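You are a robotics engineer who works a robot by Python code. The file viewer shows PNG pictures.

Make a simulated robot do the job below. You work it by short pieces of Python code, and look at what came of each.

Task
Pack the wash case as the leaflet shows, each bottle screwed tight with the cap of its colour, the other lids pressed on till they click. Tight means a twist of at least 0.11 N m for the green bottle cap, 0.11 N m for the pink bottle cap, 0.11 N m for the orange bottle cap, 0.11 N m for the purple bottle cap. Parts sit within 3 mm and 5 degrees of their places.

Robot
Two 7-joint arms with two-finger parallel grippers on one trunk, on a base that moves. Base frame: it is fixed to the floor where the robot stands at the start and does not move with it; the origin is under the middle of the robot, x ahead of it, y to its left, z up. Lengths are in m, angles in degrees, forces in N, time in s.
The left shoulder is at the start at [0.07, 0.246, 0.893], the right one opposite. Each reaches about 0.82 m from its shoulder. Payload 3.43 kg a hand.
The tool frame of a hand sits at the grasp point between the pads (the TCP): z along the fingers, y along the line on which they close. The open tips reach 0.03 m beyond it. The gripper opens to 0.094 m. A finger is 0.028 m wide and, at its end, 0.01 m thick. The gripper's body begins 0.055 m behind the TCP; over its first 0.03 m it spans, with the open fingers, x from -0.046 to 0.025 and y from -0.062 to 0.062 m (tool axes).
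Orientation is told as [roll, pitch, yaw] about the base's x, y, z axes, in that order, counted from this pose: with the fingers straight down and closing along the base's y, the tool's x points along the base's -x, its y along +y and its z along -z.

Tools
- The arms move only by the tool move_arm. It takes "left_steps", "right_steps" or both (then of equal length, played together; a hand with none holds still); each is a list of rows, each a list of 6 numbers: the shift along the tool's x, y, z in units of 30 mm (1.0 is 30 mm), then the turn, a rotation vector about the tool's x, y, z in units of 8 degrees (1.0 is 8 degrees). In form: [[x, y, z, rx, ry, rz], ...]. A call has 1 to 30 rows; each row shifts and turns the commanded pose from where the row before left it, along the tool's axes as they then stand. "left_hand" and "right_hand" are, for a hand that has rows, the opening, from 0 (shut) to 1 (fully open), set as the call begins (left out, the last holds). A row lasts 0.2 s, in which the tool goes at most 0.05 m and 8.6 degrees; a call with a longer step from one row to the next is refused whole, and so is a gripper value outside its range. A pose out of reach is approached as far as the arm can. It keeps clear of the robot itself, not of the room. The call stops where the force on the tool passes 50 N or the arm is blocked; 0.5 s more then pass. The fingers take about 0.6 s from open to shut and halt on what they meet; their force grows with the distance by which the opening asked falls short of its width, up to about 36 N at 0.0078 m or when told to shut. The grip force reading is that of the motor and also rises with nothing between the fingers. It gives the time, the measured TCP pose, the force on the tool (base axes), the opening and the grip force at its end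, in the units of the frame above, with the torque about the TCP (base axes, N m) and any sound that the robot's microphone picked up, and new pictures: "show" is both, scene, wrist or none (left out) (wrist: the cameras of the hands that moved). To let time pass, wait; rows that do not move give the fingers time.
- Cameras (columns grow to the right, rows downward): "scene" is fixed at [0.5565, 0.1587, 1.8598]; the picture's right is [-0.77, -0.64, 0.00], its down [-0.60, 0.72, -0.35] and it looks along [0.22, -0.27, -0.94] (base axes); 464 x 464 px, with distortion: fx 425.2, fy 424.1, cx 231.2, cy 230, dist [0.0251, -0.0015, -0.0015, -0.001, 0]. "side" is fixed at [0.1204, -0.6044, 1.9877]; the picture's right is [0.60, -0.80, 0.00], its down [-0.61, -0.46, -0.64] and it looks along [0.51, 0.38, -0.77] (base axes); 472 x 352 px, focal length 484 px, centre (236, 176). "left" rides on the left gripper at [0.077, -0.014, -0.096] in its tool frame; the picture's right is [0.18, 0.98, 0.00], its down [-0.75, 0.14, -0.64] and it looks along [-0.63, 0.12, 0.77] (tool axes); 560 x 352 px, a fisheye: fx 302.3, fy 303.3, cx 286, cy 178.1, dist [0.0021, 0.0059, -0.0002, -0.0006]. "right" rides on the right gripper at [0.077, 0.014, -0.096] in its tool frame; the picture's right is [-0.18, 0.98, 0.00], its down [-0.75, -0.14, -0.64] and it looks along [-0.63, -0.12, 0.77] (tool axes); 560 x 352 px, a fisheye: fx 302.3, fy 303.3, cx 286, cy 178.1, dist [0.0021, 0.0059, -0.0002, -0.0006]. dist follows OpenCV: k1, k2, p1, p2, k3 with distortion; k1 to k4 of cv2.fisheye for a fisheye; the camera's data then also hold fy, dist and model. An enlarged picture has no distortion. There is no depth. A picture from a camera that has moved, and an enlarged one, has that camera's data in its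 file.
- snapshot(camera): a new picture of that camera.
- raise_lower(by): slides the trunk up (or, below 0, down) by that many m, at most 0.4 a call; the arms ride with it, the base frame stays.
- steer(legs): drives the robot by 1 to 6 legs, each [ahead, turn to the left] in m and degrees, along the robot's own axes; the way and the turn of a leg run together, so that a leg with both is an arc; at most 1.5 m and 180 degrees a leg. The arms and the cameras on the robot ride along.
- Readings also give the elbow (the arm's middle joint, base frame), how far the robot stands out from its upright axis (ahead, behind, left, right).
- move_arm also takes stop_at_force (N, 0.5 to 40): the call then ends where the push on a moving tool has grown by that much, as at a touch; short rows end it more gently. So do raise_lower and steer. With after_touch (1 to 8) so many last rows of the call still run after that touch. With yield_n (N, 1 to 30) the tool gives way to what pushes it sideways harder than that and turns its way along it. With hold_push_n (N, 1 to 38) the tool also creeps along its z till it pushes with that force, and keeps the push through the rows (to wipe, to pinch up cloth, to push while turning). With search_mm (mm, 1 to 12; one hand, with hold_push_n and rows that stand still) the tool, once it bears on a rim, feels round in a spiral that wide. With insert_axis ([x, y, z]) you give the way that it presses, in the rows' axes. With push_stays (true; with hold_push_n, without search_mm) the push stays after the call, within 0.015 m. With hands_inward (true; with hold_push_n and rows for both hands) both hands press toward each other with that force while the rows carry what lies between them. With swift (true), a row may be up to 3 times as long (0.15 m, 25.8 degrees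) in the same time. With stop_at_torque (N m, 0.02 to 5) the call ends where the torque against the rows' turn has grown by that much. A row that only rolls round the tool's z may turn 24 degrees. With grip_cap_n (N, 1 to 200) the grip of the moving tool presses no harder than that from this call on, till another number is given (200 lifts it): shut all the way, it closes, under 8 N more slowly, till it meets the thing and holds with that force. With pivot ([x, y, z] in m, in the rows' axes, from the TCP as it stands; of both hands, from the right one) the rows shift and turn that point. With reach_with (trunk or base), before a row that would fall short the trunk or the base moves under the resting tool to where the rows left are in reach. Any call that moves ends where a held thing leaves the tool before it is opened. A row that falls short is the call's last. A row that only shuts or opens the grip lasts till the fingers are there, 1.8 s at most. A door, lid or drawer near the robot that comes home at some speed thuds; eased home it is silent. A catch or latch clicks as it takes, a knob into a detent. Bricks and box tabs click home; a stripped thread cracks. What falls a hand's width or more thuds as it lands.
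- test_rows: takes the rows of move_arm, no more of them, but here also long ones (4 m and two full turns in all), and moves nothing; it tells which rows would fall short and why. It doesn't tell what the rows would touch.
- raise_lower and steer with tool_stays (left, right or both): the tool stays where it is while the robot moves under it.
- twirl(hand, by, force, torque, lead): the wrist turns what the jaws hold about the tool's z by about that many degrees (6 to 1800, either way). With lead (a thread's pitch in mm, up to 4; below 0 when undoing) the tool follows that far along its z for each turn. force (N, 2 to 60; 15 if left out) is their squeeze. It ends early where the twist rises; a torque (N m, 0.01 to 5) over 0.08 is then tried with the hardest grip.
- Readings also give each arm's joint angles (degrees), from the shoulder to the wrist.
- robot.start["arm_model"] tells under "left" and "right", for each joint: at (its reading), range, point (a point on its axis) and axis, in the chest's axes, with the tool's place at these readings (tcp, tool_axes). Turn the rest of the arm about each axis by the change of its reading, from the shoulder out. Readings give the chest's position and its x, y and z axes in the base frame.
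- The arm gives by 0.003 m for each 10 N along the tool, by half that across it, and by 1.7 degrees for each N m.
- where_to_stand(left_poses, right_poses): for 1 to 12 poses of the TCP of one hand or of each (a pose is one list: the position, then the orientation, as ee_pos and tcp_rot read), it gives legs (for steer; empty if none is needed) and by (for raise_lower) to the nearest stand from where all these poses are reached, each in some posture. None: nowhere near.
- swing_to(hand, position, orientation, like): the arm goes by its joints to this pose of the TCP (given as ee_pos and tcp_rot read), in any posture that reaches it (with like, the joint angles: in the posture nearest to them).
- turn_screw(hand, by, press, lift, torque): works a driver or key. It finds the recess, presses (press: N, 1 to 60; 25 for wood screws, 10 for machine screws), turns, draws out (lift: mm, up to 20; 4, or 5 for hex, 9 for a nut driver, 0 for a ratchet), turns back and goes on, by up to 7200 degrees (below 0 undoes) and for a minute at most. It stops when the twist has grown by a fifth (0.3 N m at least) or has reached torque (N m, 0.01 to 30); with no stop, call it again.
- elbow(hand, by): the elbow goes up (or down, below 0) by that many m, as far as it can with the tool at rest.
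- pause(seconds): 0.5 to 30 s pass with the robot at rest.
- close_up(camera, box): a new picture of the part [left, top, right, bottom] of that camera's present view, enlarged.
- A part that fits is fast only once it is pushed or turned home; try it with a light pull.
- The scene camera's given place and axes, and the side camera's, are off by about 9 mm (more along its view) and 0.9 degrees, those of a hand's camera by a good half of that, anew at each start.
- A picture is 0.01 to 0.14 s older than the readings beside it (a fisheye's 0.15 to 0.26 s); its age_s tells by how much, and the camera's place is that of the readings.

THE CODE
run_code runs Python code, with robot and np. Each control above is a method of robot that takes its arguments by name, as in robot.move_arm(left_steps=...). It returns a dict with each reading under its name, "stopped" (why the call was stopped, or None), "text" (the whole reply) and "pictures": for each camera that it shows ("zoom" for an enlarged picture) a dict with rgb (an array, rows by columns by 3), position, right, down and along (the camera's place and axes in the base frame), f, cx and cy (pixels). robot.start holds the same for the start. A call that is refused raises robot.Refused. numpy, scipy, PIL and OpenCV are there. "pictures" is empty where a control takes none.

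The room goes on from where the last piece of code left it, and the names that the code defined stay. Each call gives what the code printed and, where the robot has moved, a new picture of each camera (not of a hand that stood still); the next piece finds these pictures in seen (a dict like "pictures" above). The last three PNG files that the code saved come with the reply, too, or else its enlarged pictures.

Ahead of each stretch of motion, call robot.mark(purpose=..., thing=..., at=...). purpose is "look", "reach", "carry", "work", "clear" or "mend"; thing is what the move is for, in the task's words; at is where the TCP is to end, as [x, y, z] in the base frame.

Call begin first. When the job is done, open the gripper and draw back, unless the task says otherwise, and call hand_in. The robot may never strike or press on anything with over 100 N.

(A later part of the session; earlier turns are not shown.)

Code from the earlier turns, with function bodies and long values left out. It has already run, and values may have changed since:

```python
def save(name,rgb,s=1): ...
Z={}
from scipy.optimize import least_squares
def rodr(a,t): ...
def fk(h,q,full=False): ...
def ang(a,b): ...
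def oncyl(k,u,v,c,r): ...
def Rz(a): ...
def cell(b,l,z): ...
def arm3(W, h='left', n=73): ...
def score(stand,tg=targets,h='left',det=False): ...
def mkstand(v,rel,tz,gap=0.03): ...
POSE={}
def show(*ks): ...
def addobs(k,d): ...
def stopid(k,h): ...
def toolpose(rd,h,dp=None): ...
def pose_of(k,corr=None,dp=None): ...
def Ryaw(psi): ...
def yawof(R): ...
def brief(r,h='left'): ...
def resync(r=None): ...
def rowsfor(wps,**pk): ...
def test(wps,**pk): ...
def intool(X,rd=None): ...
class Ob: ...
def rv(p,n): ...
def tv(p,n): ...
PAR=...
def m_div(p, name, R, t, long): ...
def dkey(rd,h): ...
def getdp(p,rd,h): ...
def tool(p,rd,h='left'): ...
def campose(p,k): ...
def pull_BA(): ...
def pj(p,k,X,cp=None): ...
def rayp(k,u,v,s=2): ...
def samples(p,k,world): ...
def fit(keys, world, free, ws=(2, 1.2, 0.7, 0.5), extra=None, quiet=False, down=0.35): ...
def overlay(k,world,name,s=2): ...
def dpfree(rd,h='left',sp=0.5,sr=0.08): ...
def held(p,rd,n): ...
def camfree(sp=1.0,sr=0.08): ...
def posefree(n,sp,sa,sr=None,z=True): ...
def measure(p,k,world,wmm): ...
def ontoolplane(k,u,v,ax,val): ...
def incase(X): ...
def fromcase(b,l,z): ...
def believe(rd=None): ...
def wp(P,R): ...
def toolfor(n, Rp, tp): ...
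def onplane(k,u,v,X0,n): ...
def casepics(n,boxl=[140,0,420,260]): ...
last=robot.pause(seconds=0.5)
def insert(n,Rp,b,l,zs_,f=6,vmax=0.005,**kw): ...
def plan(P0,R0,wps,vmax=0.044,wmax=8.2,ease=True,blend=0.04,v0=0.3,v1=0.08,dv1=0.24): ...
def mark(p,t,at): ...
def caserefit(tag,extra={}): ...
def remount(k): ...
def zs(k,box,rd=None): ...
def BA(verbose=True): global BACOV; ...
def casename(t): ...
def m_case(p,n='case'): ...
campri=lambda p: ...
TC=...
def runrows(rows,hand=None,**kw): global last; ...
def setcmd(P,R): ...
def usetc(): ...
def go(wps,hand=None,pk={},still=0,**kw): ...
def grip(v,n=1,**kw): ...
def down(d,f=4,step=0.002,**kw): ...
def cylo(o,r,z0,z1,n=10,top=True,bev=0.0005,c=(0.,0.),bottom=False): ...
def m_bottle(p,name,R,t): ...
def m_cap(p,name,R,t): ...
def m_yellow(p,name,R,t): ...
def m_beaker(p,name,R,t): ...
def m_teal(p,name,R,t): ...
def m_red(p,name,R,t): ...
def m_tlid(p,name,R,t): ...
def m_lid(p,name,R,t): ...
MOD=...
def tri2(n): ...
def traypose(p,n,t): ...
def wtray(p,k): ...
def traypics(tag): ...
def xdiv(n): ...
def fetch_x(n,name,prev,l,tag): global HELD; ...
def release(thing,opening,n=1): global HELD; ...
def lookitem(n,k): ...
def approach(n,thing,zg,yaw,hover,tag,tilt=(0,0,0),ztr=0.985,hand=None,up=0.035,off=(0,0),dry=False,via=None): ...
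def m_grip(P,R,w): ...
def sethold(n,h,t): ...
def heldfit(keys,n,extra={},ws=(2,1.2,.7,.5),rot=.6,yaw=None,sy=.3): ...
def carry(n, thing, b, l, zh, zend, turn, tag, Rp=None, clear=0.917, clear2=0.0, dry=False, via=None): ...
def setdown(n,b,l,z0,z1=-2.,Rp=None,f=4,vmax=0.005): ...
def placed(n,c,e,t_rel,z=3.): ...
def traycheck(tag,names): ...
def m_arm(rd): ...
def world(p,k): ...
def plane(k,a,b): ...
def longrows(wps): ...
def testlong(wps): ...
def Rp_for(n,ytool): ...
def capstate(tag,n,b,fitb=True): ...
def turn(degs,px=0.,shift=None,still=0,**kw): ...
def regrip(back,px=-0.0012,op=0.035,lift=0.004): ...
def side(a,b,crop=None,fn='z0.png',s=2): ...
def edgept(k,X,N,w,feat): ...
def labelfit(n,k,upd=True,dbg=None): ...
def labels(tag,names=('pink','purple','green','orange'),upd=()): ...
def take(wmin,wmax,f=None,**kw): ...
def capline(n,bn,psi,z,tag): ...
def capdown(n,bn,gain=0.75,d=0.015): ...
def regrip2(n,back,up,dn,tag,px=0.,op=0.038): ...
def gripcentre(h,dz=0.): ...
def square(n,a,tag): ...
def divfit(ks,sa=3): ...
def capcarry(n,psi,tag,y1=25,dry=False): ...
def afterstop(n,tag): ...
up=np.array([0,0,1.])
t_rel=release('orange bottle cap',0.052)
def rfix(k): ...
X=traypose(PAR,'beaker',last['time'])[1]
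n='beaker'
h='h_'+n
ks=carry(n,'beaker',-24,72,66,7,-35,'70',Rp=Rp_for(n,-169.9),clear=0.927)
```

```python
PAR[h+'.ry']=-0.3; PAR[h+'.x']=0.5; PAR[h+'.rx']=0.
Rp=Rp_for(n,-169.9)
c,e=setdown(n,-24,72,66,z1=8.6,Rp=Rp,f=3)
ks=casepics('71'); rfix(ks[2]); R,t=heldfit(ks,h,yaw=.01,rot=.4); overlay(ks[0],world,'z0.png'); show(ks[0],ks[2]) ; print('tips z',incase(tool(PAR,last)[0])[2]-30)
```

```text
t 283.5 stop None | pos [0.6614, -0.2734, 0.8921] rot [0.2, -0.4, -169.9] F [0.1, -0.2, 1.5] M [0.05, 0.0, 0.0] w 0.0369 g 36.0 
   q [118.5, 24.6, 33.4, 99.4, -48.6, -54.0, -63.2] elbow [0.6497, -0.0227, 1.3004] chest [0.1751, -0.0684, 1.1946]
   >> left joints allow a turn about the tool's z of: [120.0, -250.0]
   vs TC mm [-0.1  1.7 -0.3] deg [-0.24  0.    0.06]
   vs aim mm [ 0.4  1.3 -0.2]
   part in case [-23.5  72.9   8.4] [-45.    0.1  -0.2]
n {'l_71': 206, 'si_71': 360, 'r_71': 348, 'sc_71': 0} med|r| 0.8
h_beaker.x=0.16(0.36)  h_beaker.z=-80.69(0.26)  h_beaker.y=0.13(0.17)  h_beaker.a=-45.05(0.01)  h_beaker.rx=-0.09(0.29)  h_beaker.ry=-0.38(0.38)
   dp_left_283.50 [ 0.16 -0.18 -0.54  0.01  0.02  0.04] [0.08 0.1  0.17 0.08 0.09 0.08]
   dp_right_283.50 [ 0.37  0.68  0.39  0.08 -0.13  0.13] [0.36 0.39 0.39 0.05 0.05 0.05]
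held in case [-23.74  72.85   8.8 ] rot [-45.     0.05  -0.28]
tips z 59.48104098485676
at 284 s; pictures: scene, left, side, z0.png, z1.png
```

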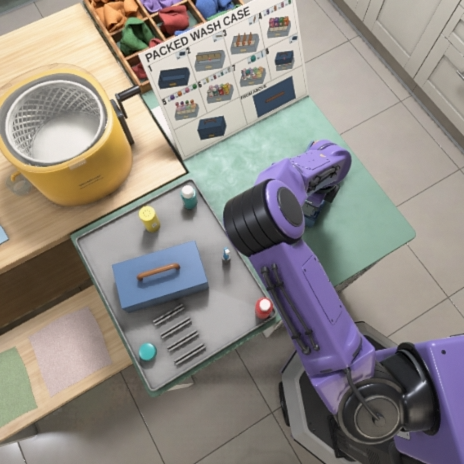

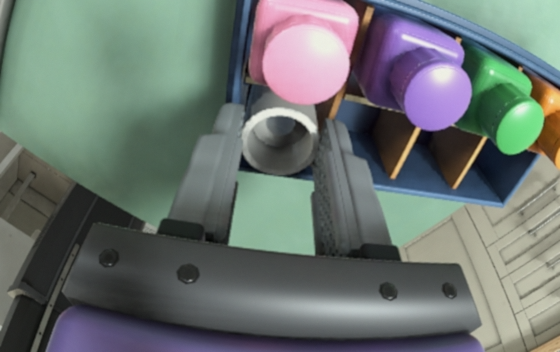

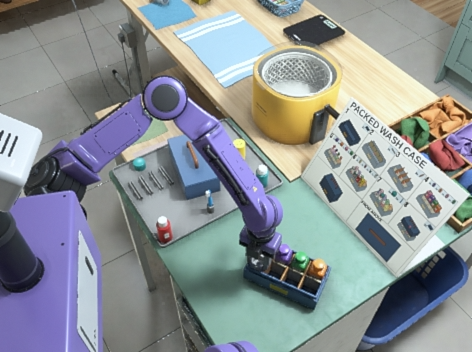

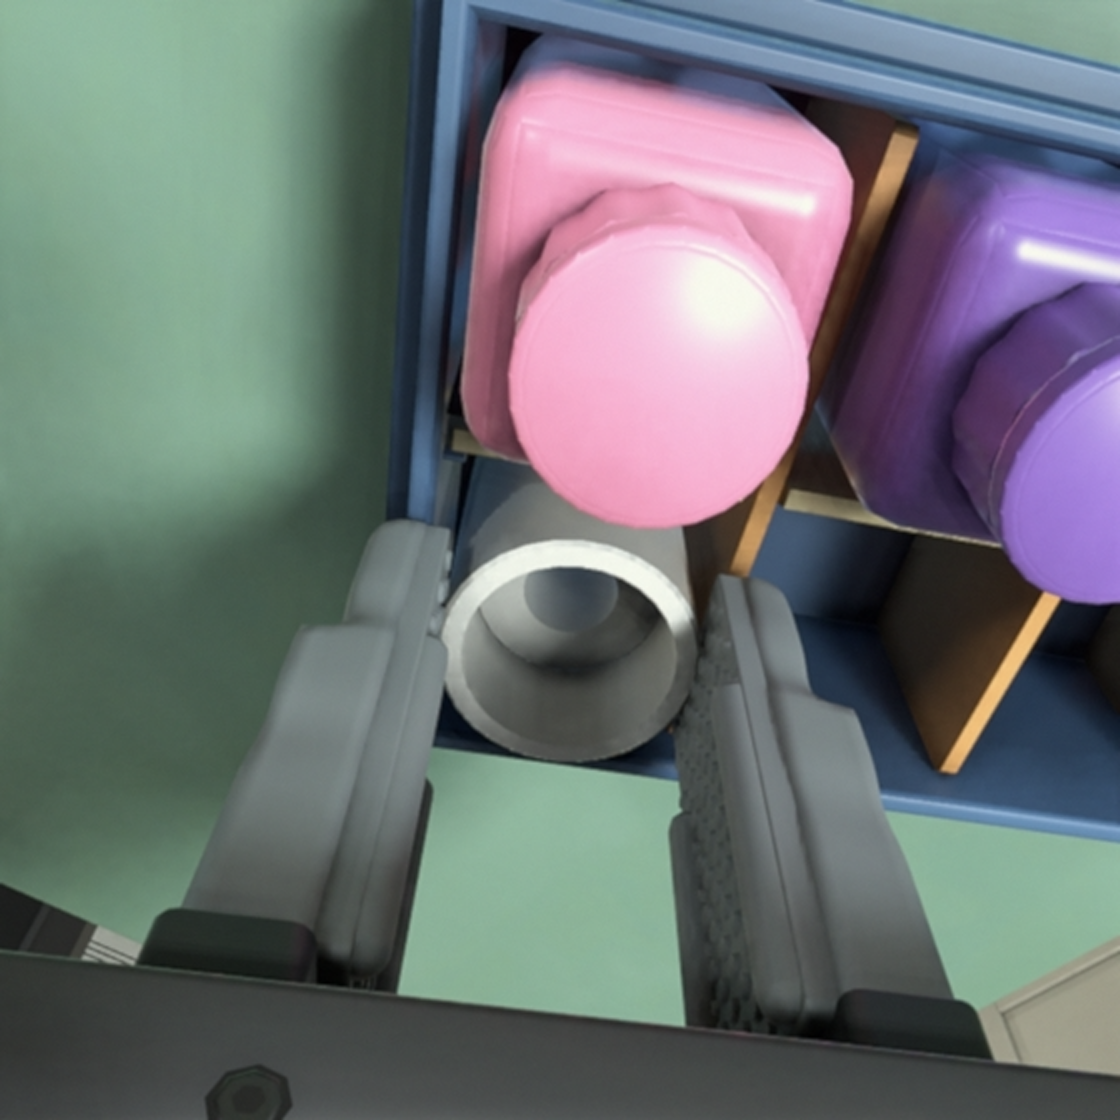

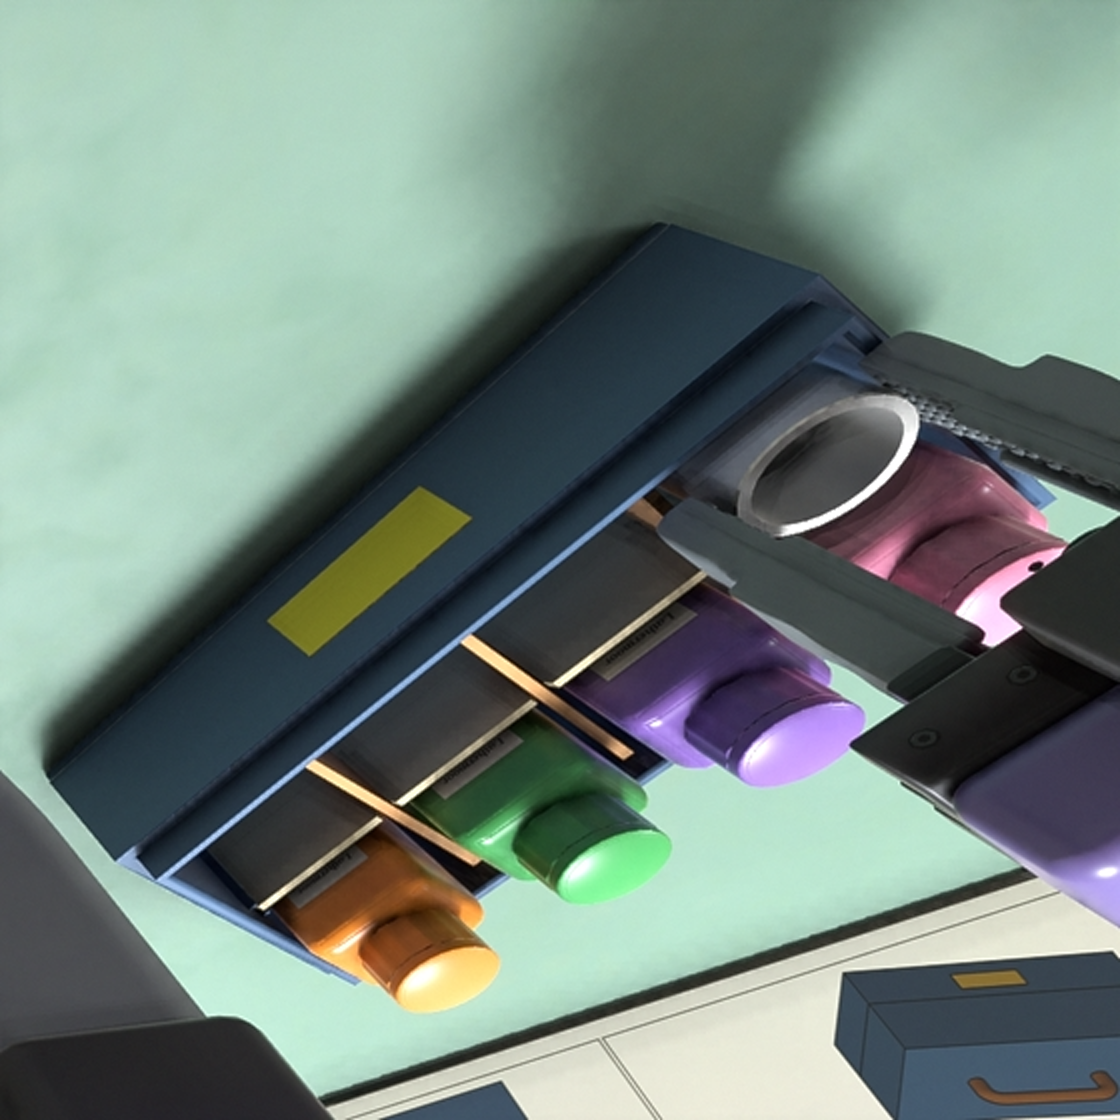

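```python
s=TC['R'].T@(rv(PAR,'case')@[-0.0002,-0.0007,0.0004])/0.03
r=runrows([[*s,0,0,0]]); R,t=held(PAR,last,h)
t_rel=release('beaker',0.044)
placed('beaker',[-24,72.2],[0],t_rel)
ks=casepics('72'); rfix(ks[2])
fit(ks,world,{'c_beaker.x':(None,2),'c_beaker.y':(None,2),'c_beaker.z':(3,.7),**dpfree(last,'left',.8,.15),**dpfree(last,'right')}); overlay(ks[0],world,'z0.png'); overlay(ks[2],world,'z1.png')
```

```text
t 284.2 stop None | pos [0.6622, -0.2751, 0.8936] rot [0.0, -0.3, -169.8] F [-0.3, 2.5, 1.9] M [0.08, -0.02, -0.02] w 0.0369 g 35.8 
   q [118.4, 24.3, 33.4, 99.1, -48.2, -54.3, -63.1] elbow [0.6476, -0.0175, 1.3013] chest [0.1752, -0.0656, 1.1954]
   >> left joints allow a turn about the tool's z of: [120.0, -250.0]
   vs TC mm [0.8 0.1 0.9] deg [ 0.01 -0.06  0.15]
t 284.7 stop None | pos [0.6618, -0.2756, 0.8935] rot [-0.1, -0.2, -169.8] F [0.4, -0.2, 3.0] M [0.06, 0.0, -0.02] w 0.0435 g 0.1 
   q [118.3, 24.2, 33.4, 99.0, -48.2, -54.4, -63.0] elbow [0.6464, -0.0183, 1.3057] chest [0.1748, -0.0658, 1.1955]
   >> left joints allow a turn about the tool's z of: [120.0, -250.0]
   vs TC mm [ 0.1 -0.4  0.5] deg [ 0.13 -0.13  0.13]
n {'l_72': 228, 'si_72': 365, 'r_72': 360, 'sc_72': 0} med|r| 0.88
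c_beaker.x=-24.37(0.19)  c_beaker.y=72.16(0.10)  c_beaker.z=3.95(0.19)
   dp_left_284.70 [-0.57  1.01 -1.9   0.04  0.09  0.01] [0.08 0.1  0.16 0.08 0.1  0.08]
   dp_right_284.70 [ 0.37  0.11  0.1   0.01 -0.06  0.03] [0.39 0.39 0.41 0.06 0.05 0.05]
at 285 s; pictures: scene, left, side, z0.png, z1.png
```

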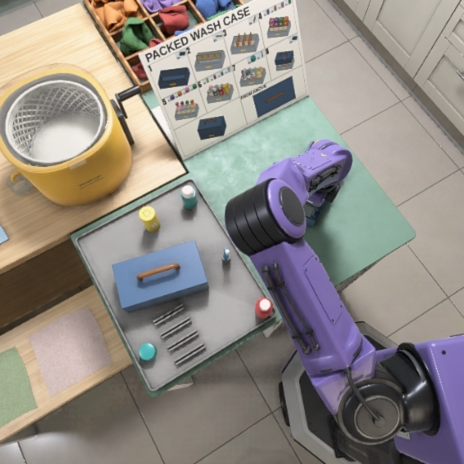

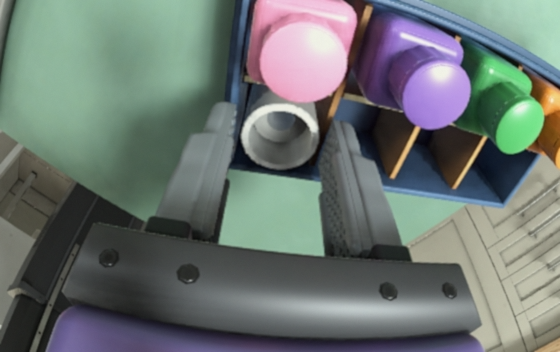

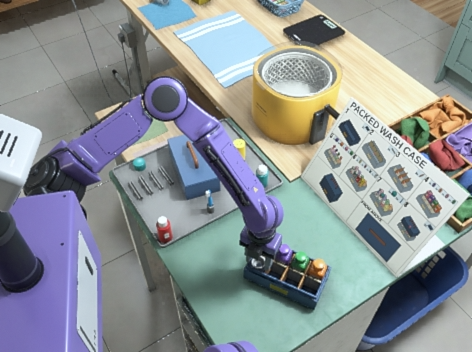

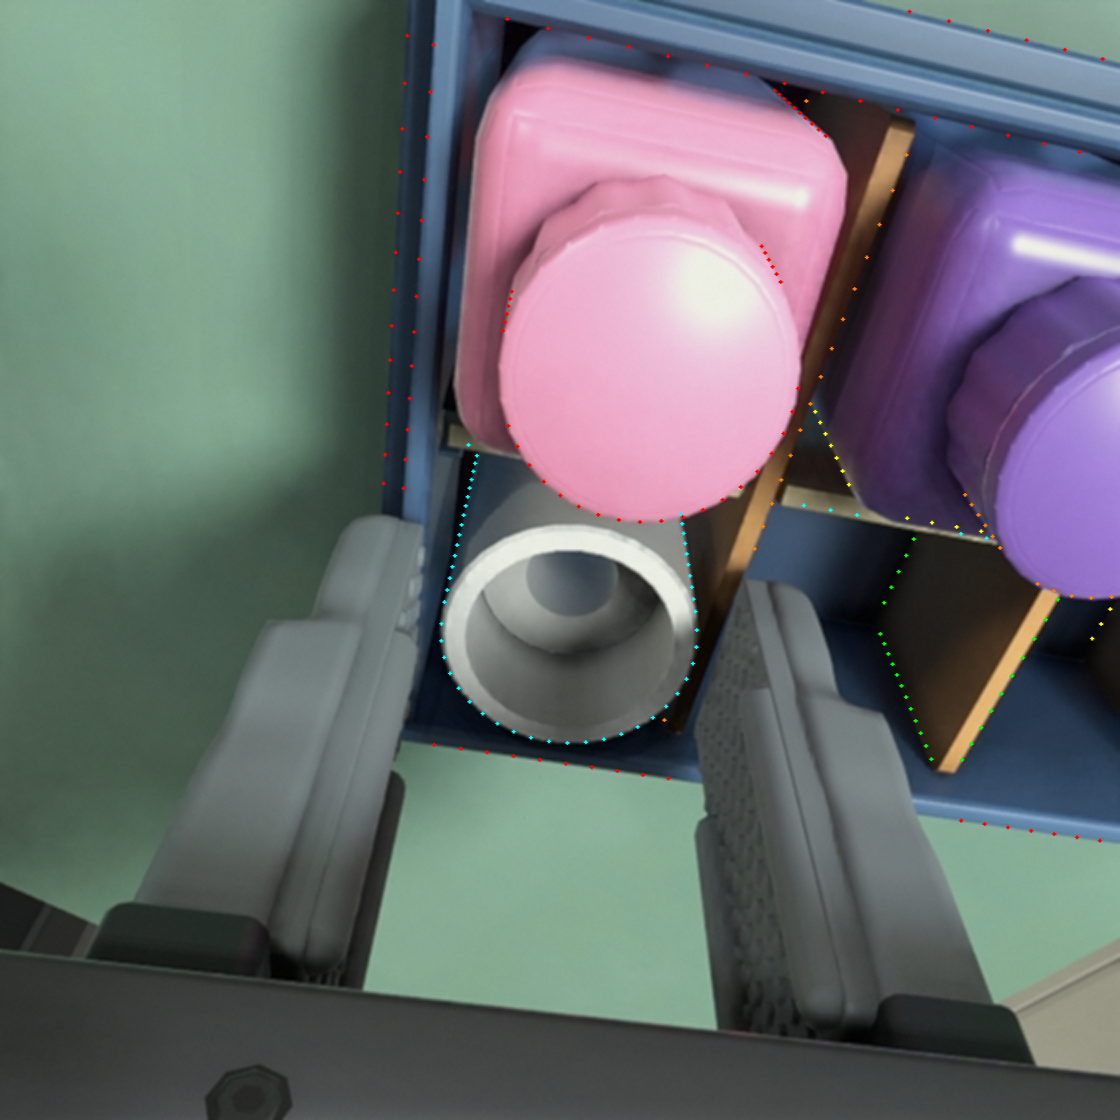

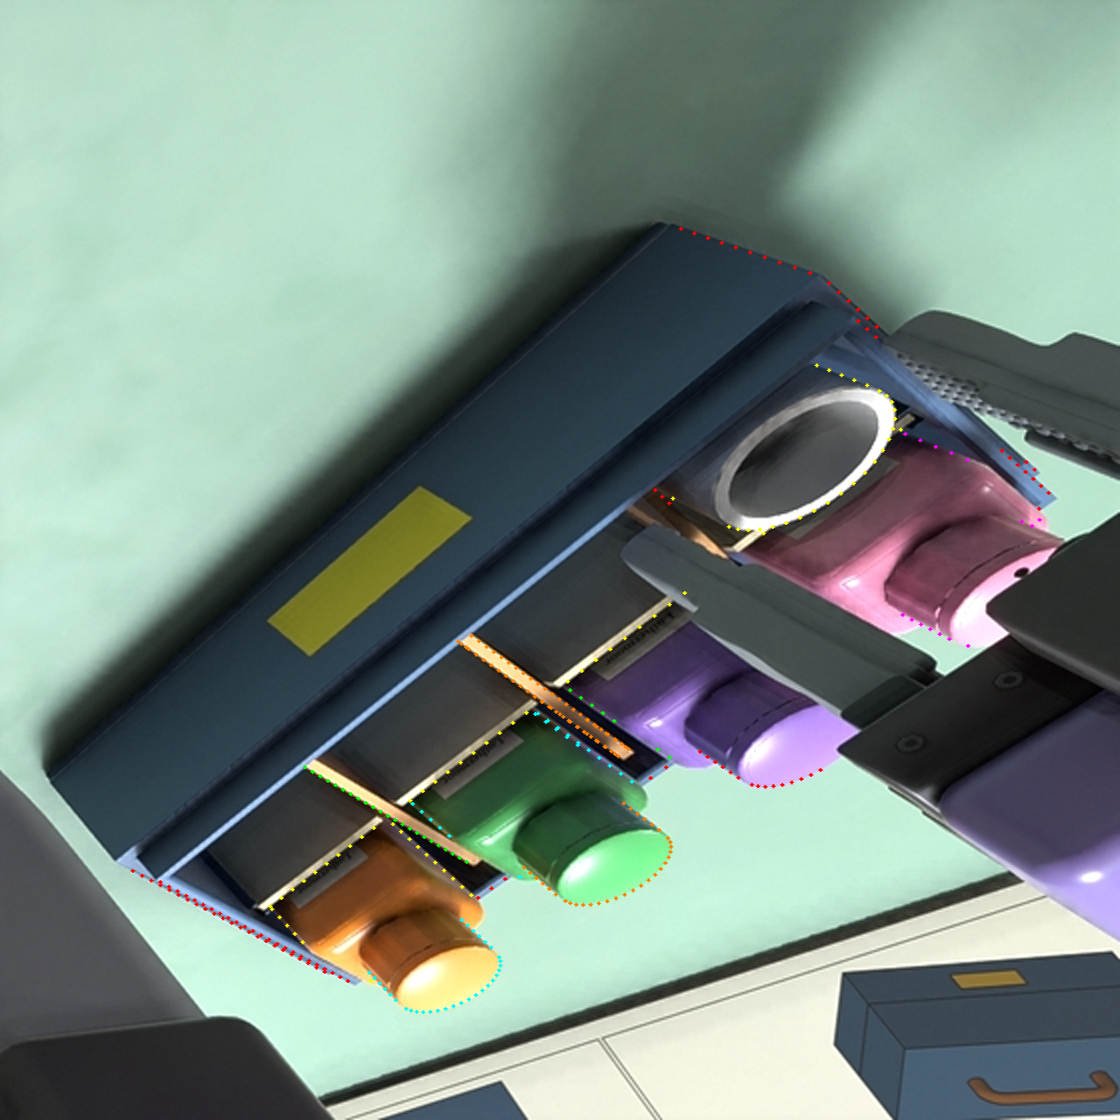

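```python
PAR['kH']=59.9; PAR['c_beaker.z']=3.3
def one(n): 
    def w1(p,k): rd=POSE[k]; return [m_grip(*tool(p,rd),rd['left_width']),MOD[n](p,n,*traypose(p,n,rd['time']))]
    return w1
def labcorners(R,t,rad,w,z0,z1): return np.array([t+R@np.array([rad,s*w,z])/1000 for s,z in[(-1,z0),(1,z0),(1,z1),(-1,z1)]])
def cornerfit(n,k,pts,rad):
    rd=POSE[k]; old=(PAR['t_%s.x'%n],PAR['t_%s.y'%n])
    fit([k],one(n),{'t_%s.x'%n:(None,2.),'t_%s.y'%n:(None,2.)},ws=(2.5,1.5,.8,.5)); print('  was',np.round(old,1))
    R,X=traypose(PAR,n,rd['time']); a0=np.degrees(np.arctan2(R[1,0],R[0,0])); pts=np.array(pts)/2.
    def res(x):
        uv=pj(PAR,k,labcorners(Rz(x[0]),X,rad,*x[1:]))[0]; D=np.linalg.norm(uv[:,None]-pts[None],axis=2); 
        from scipy.optimize import linear_sum_assignment as lsa
        i,j=lsa(D); return (uv[i]-pts[j]).ravel()
    f=least_squares(res,[a0,7,20,38]); print(n,'label dir was %.1f'%a0,f.x.round(2),'res px',np.abs(f.fun).max().round(2)); PAR['t_%s.a'%n]+=f.x[0]-a0; return f.x
xt=cornerfit('teal','l_51',[(507,807),(588,813),(591,909),(503,902)],19.4)
xy_=cornerfit('yellow','l_60y',[(187,535),(287,440),(402,517),(282,618)],19.6)
overlay('l_51',one('teal'),'z0.png'); overlay('l_60y',one('yellow'),'z1.png')
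```

```text
n {'l_51': 21} med|r| 0.62
t_teal.x=920.13(0.20)  t_teal.y=-105.10(0.98)
  was [ 919.4 -105.5]
teal label dir was 78.7 [78.56  6.11 21.55 41.58] res px 0.47
n {'l_60y': 61} med|r| 1.64
t_yellow.x=950.62(0.22)  t_yellow.y=4.94(0.09)
  was [951.6   5.2]
yellow label dir was 167.1 [167.39   5.9   39.36  58.84] res px 0.53
at 285 s; pictures: z0.png, z1.png
```

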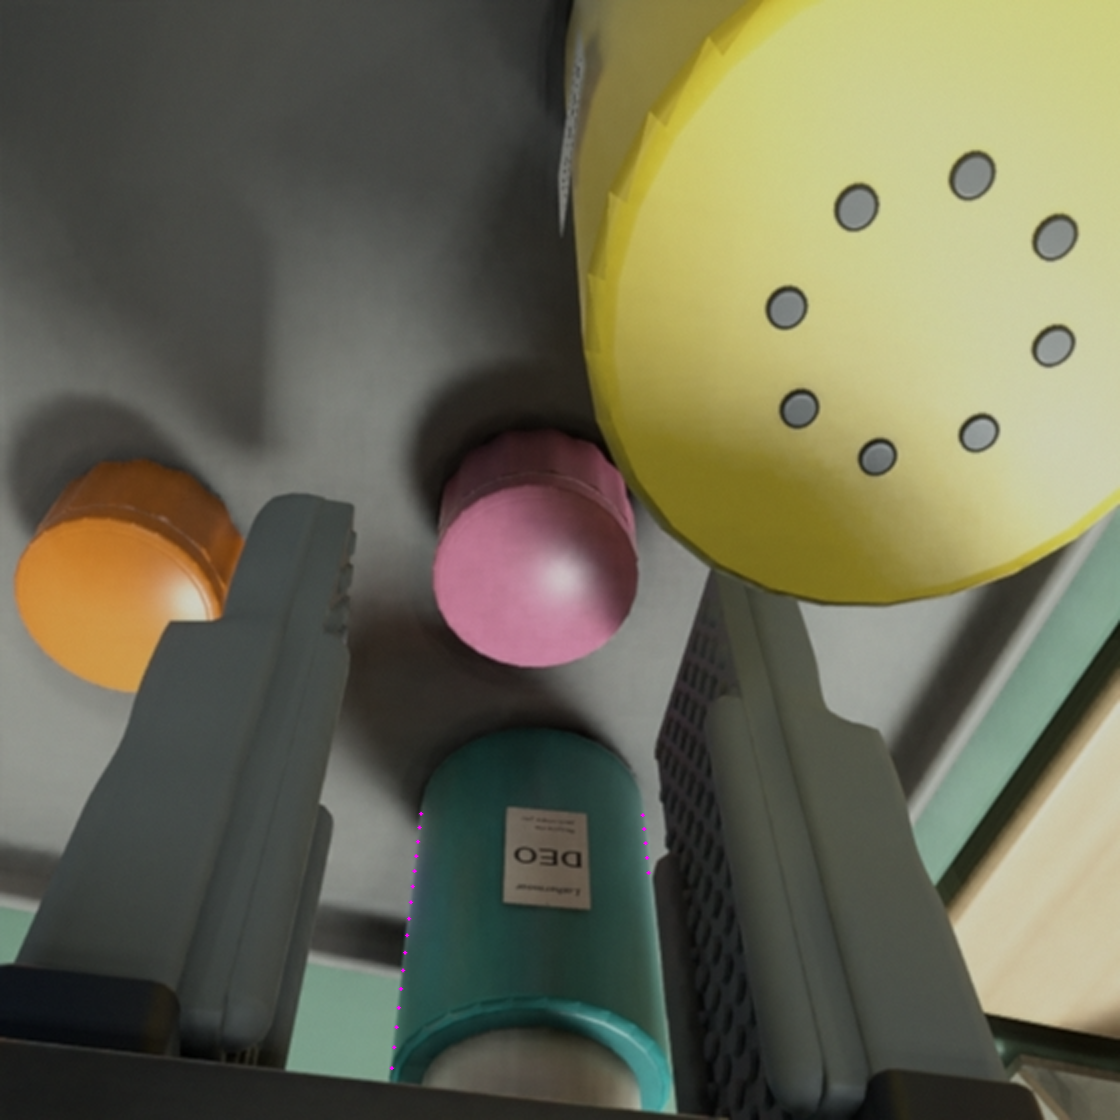

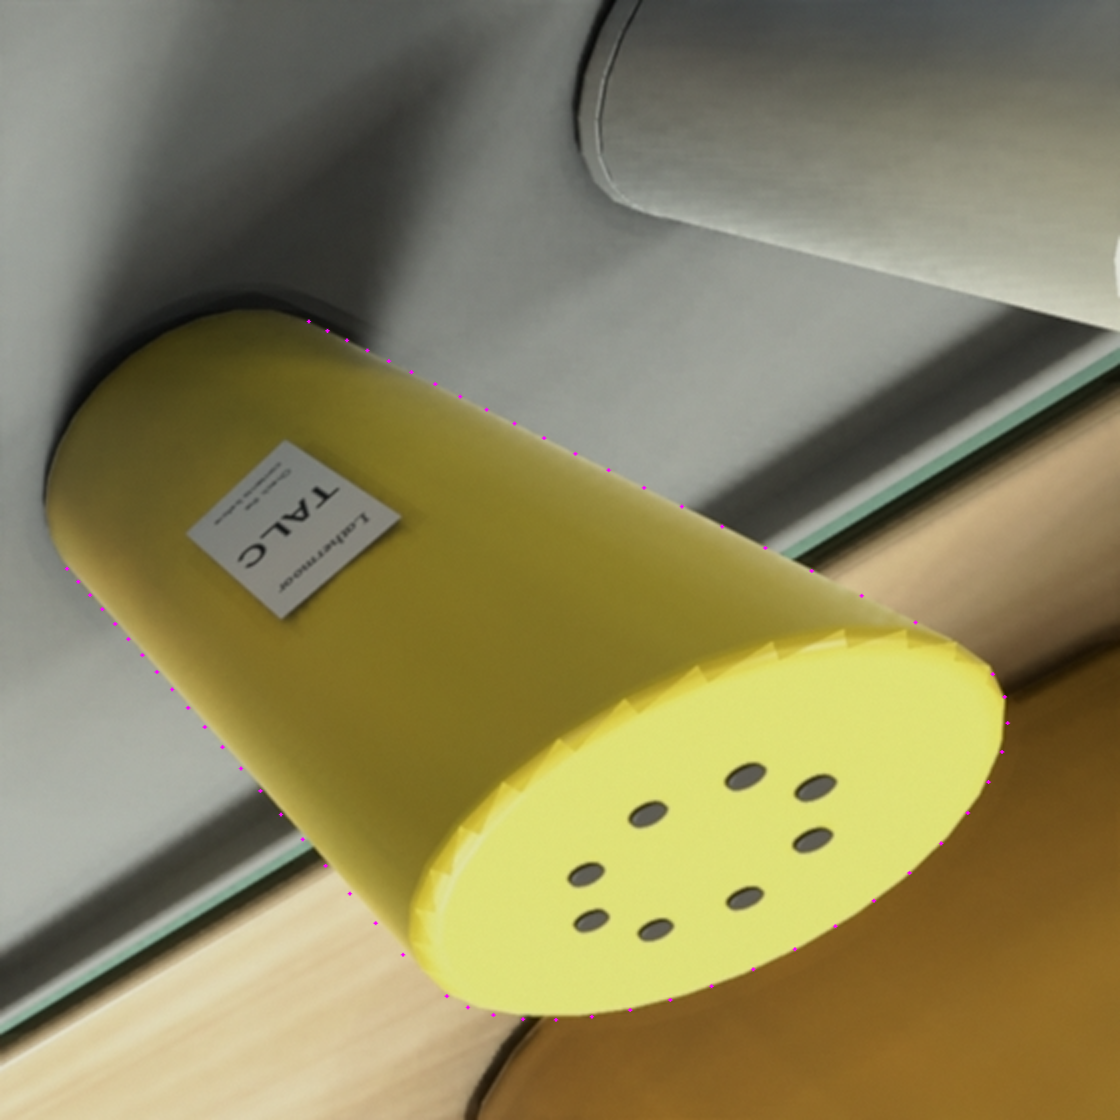

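```python
PAR['yR']=19.05
approach('teal','teal roll-on',0.0625,-101.4,0.022,'73',ztr=0.975,up=0.045,dry=True)
approach('teal','teal roll-on',0.0625,-101.4,0.022,'73',ztr=0.975,up=0.045)
rfix('r_73a'); caserefit('73a',{'c_beaker.x':(None,1),'c_beaker.y':(None,1)}); zs('l_73z',[230,50,340,180]); save('z1.png',Z['l_73z']['rgb'],2)
```

```text
15 rows: every row is in reach
t 288.1 stop None | pos [0.9178, -0.1041, 0.9178] rot [-0.4, -0.2, -101.6] F [-0.1, -0.2, -0.4] M [-0.04, 0.03, -0.02] w 0.0435 g 0.0 
   q [115.9, 41.4, 19.5, 64.2, -23.7, -68.1, -45.1] elbow [0.6725, 0.0628, 1.2688] chest [0.175, -0.0673, 1.1965]
   >> left joints allow a turn about the tool's z of: [140.0, -250.0]
   vs TC mm [-0.8 -0.2 -2. ] deg [-0.12  0.43 -0.2 ]
   vs aim mm [-0.8 -0.2 -2. ]
n {'l_73': 44} med|r| 0.48
t_teal.x=919.93(0.11)  t_teal.y=-105.87(0.43)
   dp_left_288.10 [ 0.    0.    0.05  0.   -0.    0.  ] [0.01 0.01 0.46 0.01 0.01 0.01]
   moved by [-0.2084 -0.7677]
n {'sc_73a': 658, 'si_73a': 531, 'r_73a': 476} med|r| 0.83
case.x=697.33(0.04)  case.y=-341.48(0.05)  case.a=10.09(0.04)  c_beaker.x=-24.39(0.14)  c_beaker.y=72.04(0.12)
   dp_right_288.10 [ 0.62  0.22 -0.07 -0.02 -0.08  0.06] [0.34 0.38 0.39 0.05 0.05 0.04]
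at 288 s; pictures: scene, left, side, z0.png, z1.png
```

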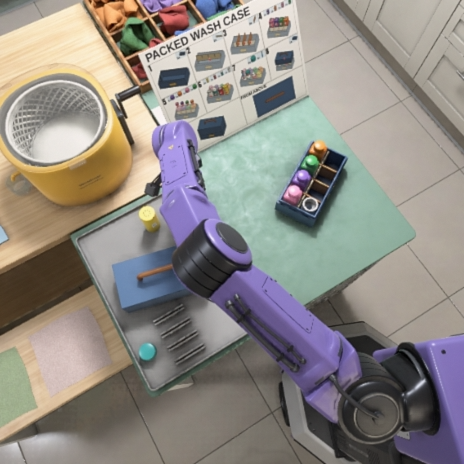

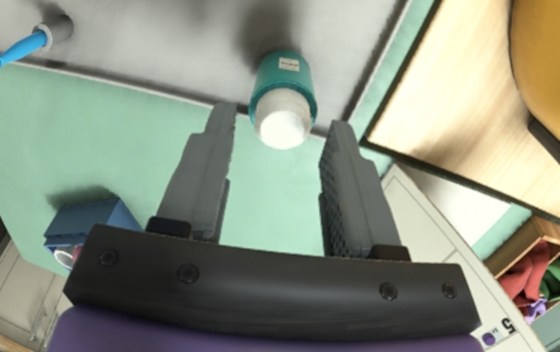

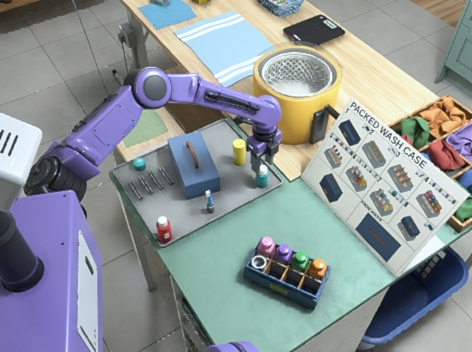

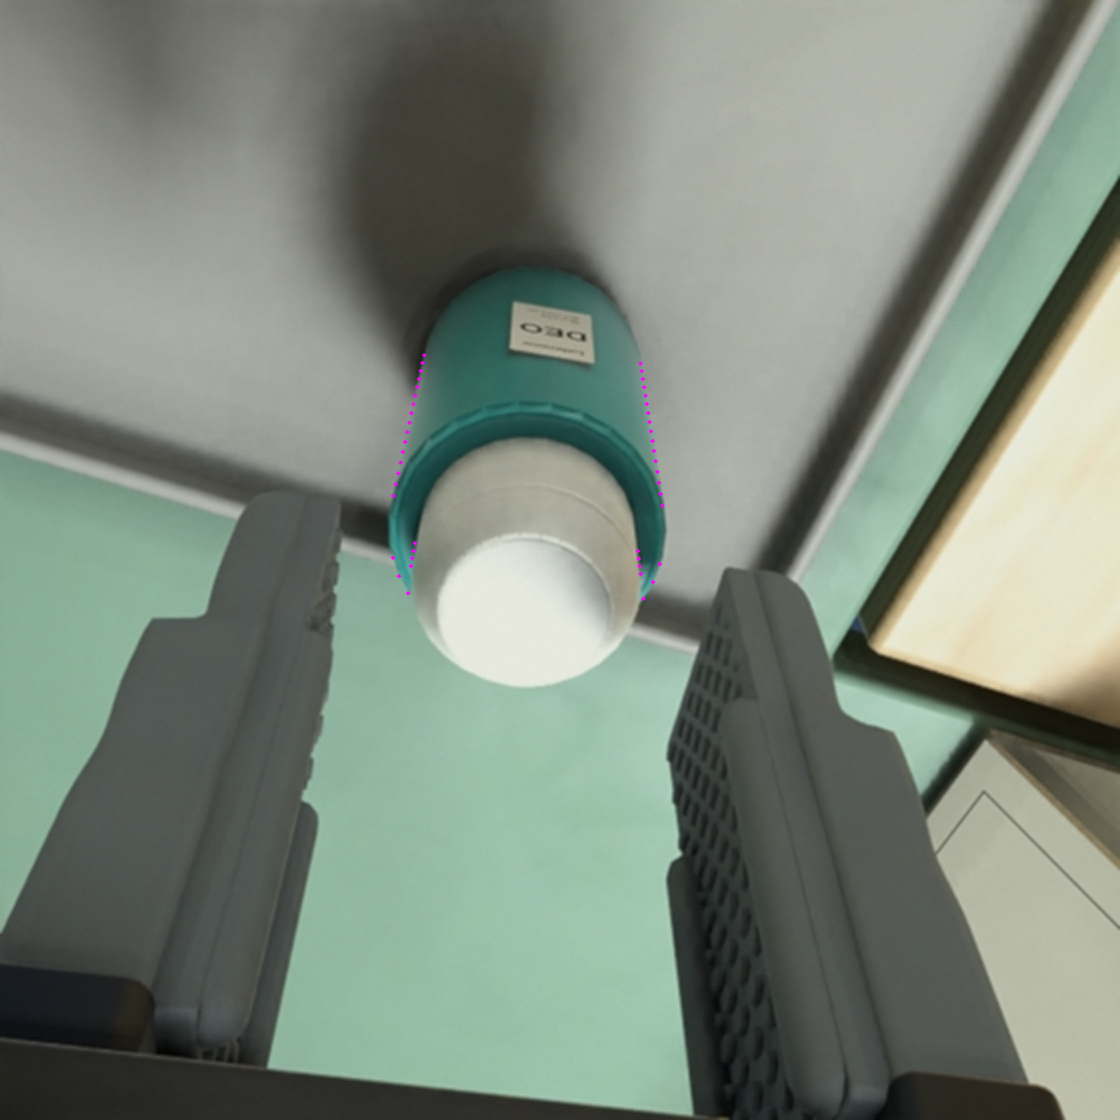

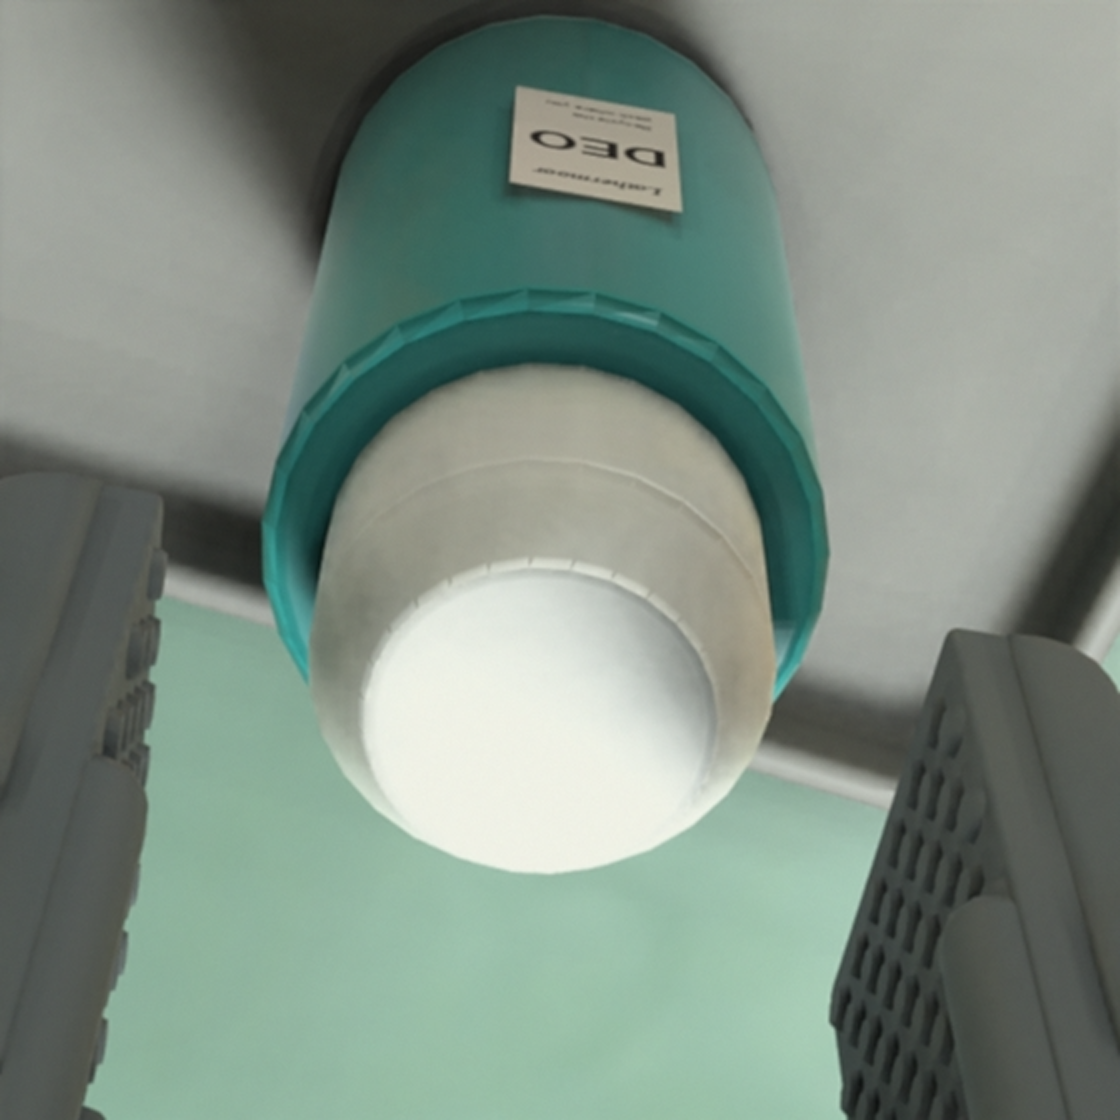

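```python
X=traypose(PAR,'teal',last['time'])[1]
for nm,pts in dict(collar=[(560,460),(400,500),(720,540),(311,660),(776,660)],top=[(362,720),(718,720),(545,565),(545,872)]).items():
    f=least_squares(lambda x:[np.linalg.norm(onplane('l_73z',u,v,X+[0,0,x[0]/1000],up)[:2]-X[:2])*1000-x[1] for u,v in pts],[70,13]); print(nm,f.x.round(1),np.abs(f.fun).max().round(2))
xt=cornerfit('teal','l_73z',[(517,86),(675,113),(682,212),(509,182)],19.4)
take(0.026,0.032); n='teal'; h='h_'+n
zs('l_74z',[230,50,340,180]); show('l_74z')
carry(n,'teal roll-on',-24,24,66,3,111,'75',clear=0.927,dry=True)
```

```text
collar [72.8 14.7] 0.18
top [78.7 11. ] 0.03
n {'l_73z': 46} med|r| 0.18
t_teal.x=920.02(0.09)  t_teal.y=-105.53(0.32)
  was [ 919.9 -105.9]
teal label dir was 78.6 [79.07  5.94 23.08 42.79] res px 0.37
t 289.3 stop None | pos [0.9186, -0.1045, 0.8994] rot [0.1, 0.2, -101.1] F [0.2, -0.6, 0.1] M [0.03, -0.02, 0.03] w 0.0435 g 0.1 
   q [112.6, 40.4, 19.9, 62.5, -23.9, -65.7, -45.7] elbow [0.6787, 0.0511, 1.2569] chest [0.1751, -0.0674, 1.1965]
   >> left joints allow a turn about the tool's z of: [140.0, -250.0]
   vs TC mm [-0.6 -0.4  0.3] deg [0.08 0.23 0.13]
   vs aim mm [ 0.1 -0.2  1.6]
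t 289.8 stop None | pos [0.9186, -0.1047, 0.8994] rot [0.1, 0.2, -101.1] F [-0.5, 0.2, 0.1] M [0.04, 0.02, 0.01] w 0.0286 g 35.7 
   q [112.5, 40.3, 19.9, 62.4, -23.8, -65.7, -45.7] elbow [0.6768, 0.0544, 1.2545] chest [0.1749, -0.0673, 1.1965]
   >> left joints allow a turn about the tool's z of: [140.0, -250.0]
   vs TC mm [-0.4 -0.5  0.2] deg [0.07 0.2  0.11]
in hand [  0.1   0.3 -94.1] [0.1 0.2 0.2]
hover (array([ 0.6699, -0.322 ,  0.9621]), np.float64(9.922184855026696), array([ 0. ,  0.2, -0. ]))
21 rows: every row is in reach
at 290 s; pictures: scene, left, side, z0.png
```

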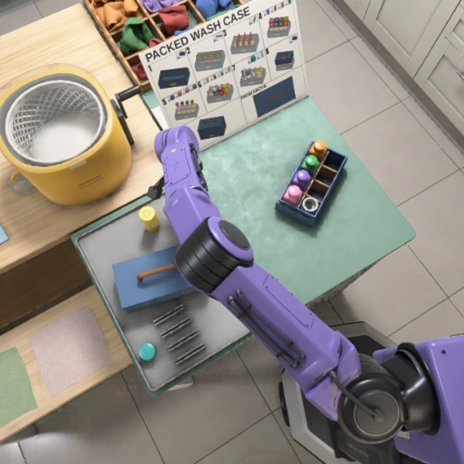

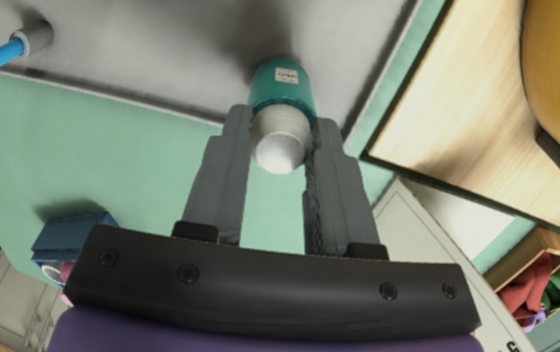

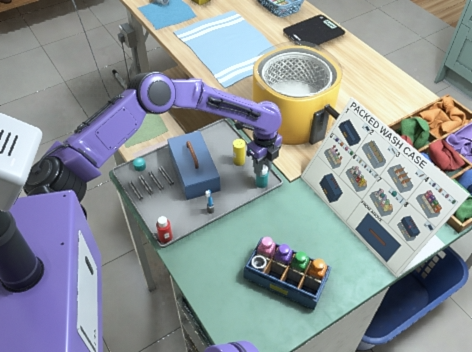

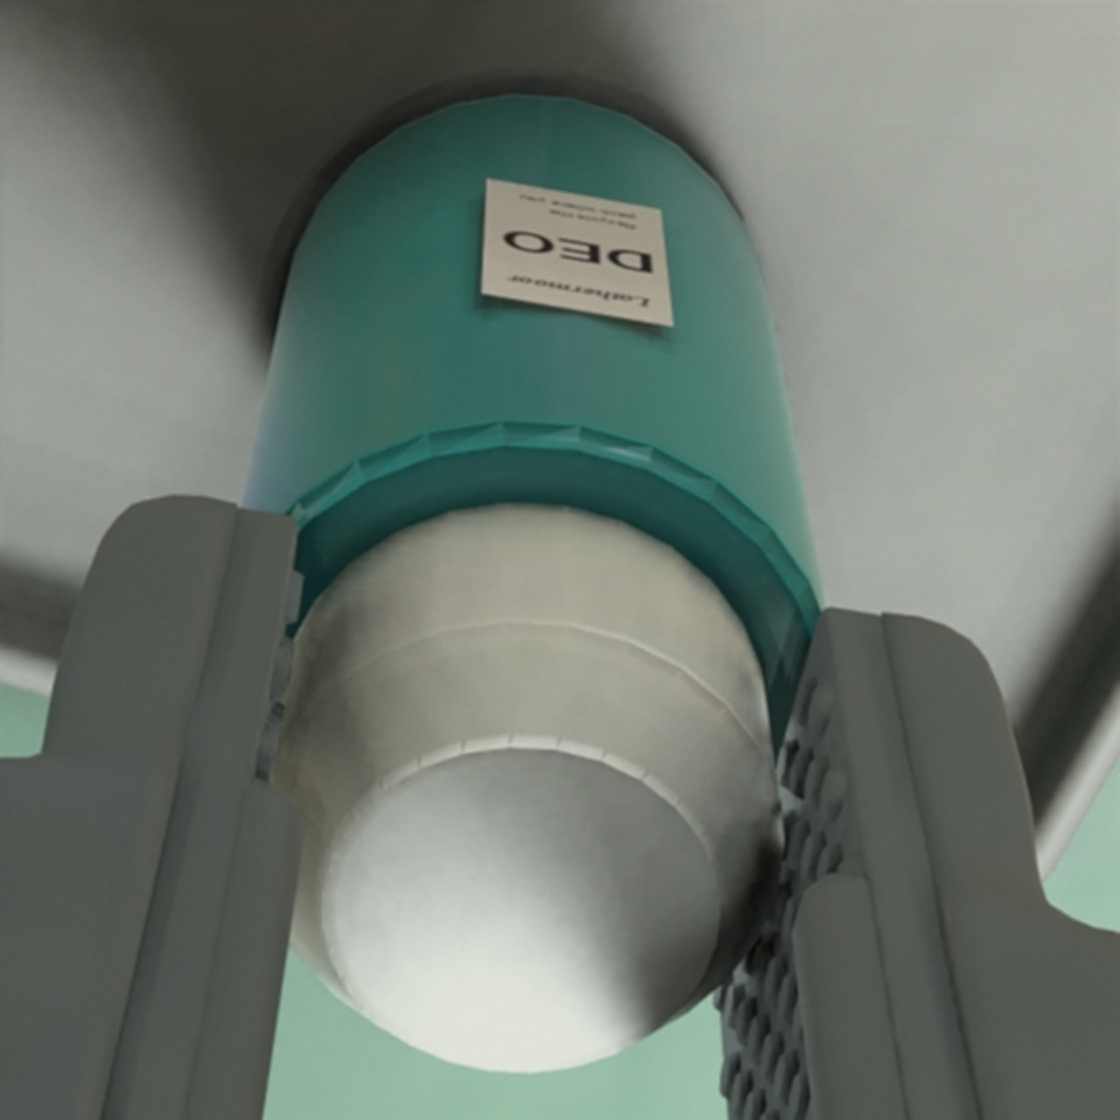

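```python
def m_teal(p,name,R,t):
    o=cylo(Ob(name,R,t),p['tR']/1000,0,p['tH']/1000,16,bev=0.0008); cylo(o,0.0148,p['tH']/1000,0.0728,6,top=False,bev=0.0002); return cylo(o,0.0112,0.076,0.0787,2,bev=0.0004)
MOD['teal']=m_teal
def heldlabel(h,k,pts,rad,upd=True):
    R,X=held(PAR,POSE[k],h); pts=np.array(pts)/2.
    from scipy.optimize import linear_sum_assignment as lsa
    def res(x):
        uv=pj(PAR,k,labcorners(R@Rz(x[0]),X,rad,*x[1:]))[0]; i,j=lsa(np.linalg.norm(uv[:,None]-pts[None],axis=2)); return (uv[i]-pts[j]).ravel()
    f=least_squares(res,[0,6,23,43] if 'teal' in h else [0,6,35,55]); print('label',f.x.round(2),np.abs(f.fun).max().round(2))
    if upd: PAR[h+'.a']+=f.x[0]
ks=carry(n,'teal roll-on',-24,24,66,3,111,'75',clear=0.927)
rfix(ks[2]); R,t=heldfit(ks,h,yaw=.01,rot=.6); zs('l_75z',[230,50,340,180]); overlay(ks[0],world,'z0.png'); save('z1.png',Z['l_75z']['rgb'],2); overlay(ks[2],world,'z2.png')
```

```text
hover (array([ 0.6699, -0.322 ,  0.9621]), np.float64(9.922184855026696), array([ 0. ,  0.2, -0. ]))
t 294.6 stop None | pos [0.6695, -0.3214, 0.9613] rot [0.0, 0.3, 9.7] F [0.1, 0.0, 0.1] M [-0.01, 0.0, 0.01] w 0.0286 g 36.5 
   q [134.8, -9.2, 8.3, 90.8, 14.4, -50.5, 76.7] elbow [0.5235, -0.118, 1.3772] chest [0.176, -0.0672, 1.1952]
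   >> left joints allow a turn about the tool's z of: [310.0, -50.0]
   vs TC mm [-0.4  0.6 -0.8] deg [-0.02  0.1  -0.22]
   vs aim mm [-0.4  0.6 -0.8]
n {'l_75': 336, 'si_75': 418, 'r_75': 455, 'sc_75': 431} med|r| 0.83
h_teal.x=-0.53(0.32)  h_teal.z=-94.00(0.68)  h_teal.y=0.05(0.16)  h_teal.a=0.17(0.01)  h_teal.rx=0.11(0.22)  h_teal.ry=0.08(0.41)
   dp_left_294.60 [ 0.58 -0.51  0.07 -0.05 -0.03  0.05] [0.22 0.19 0.19 0.08 0.1  0.07]
   dp_right_294.60 [-0.59  0.35  0.24  0.02  0.01  0.11] [0.34 0.37 0.39 0.05 0.05 0.04]
held in case [-23.32  23.9   65.29] rot [179.82   0.2   -0.16]
at 295 s; pictures: scene, left, side, z0.png, z1.png, z2.png
```

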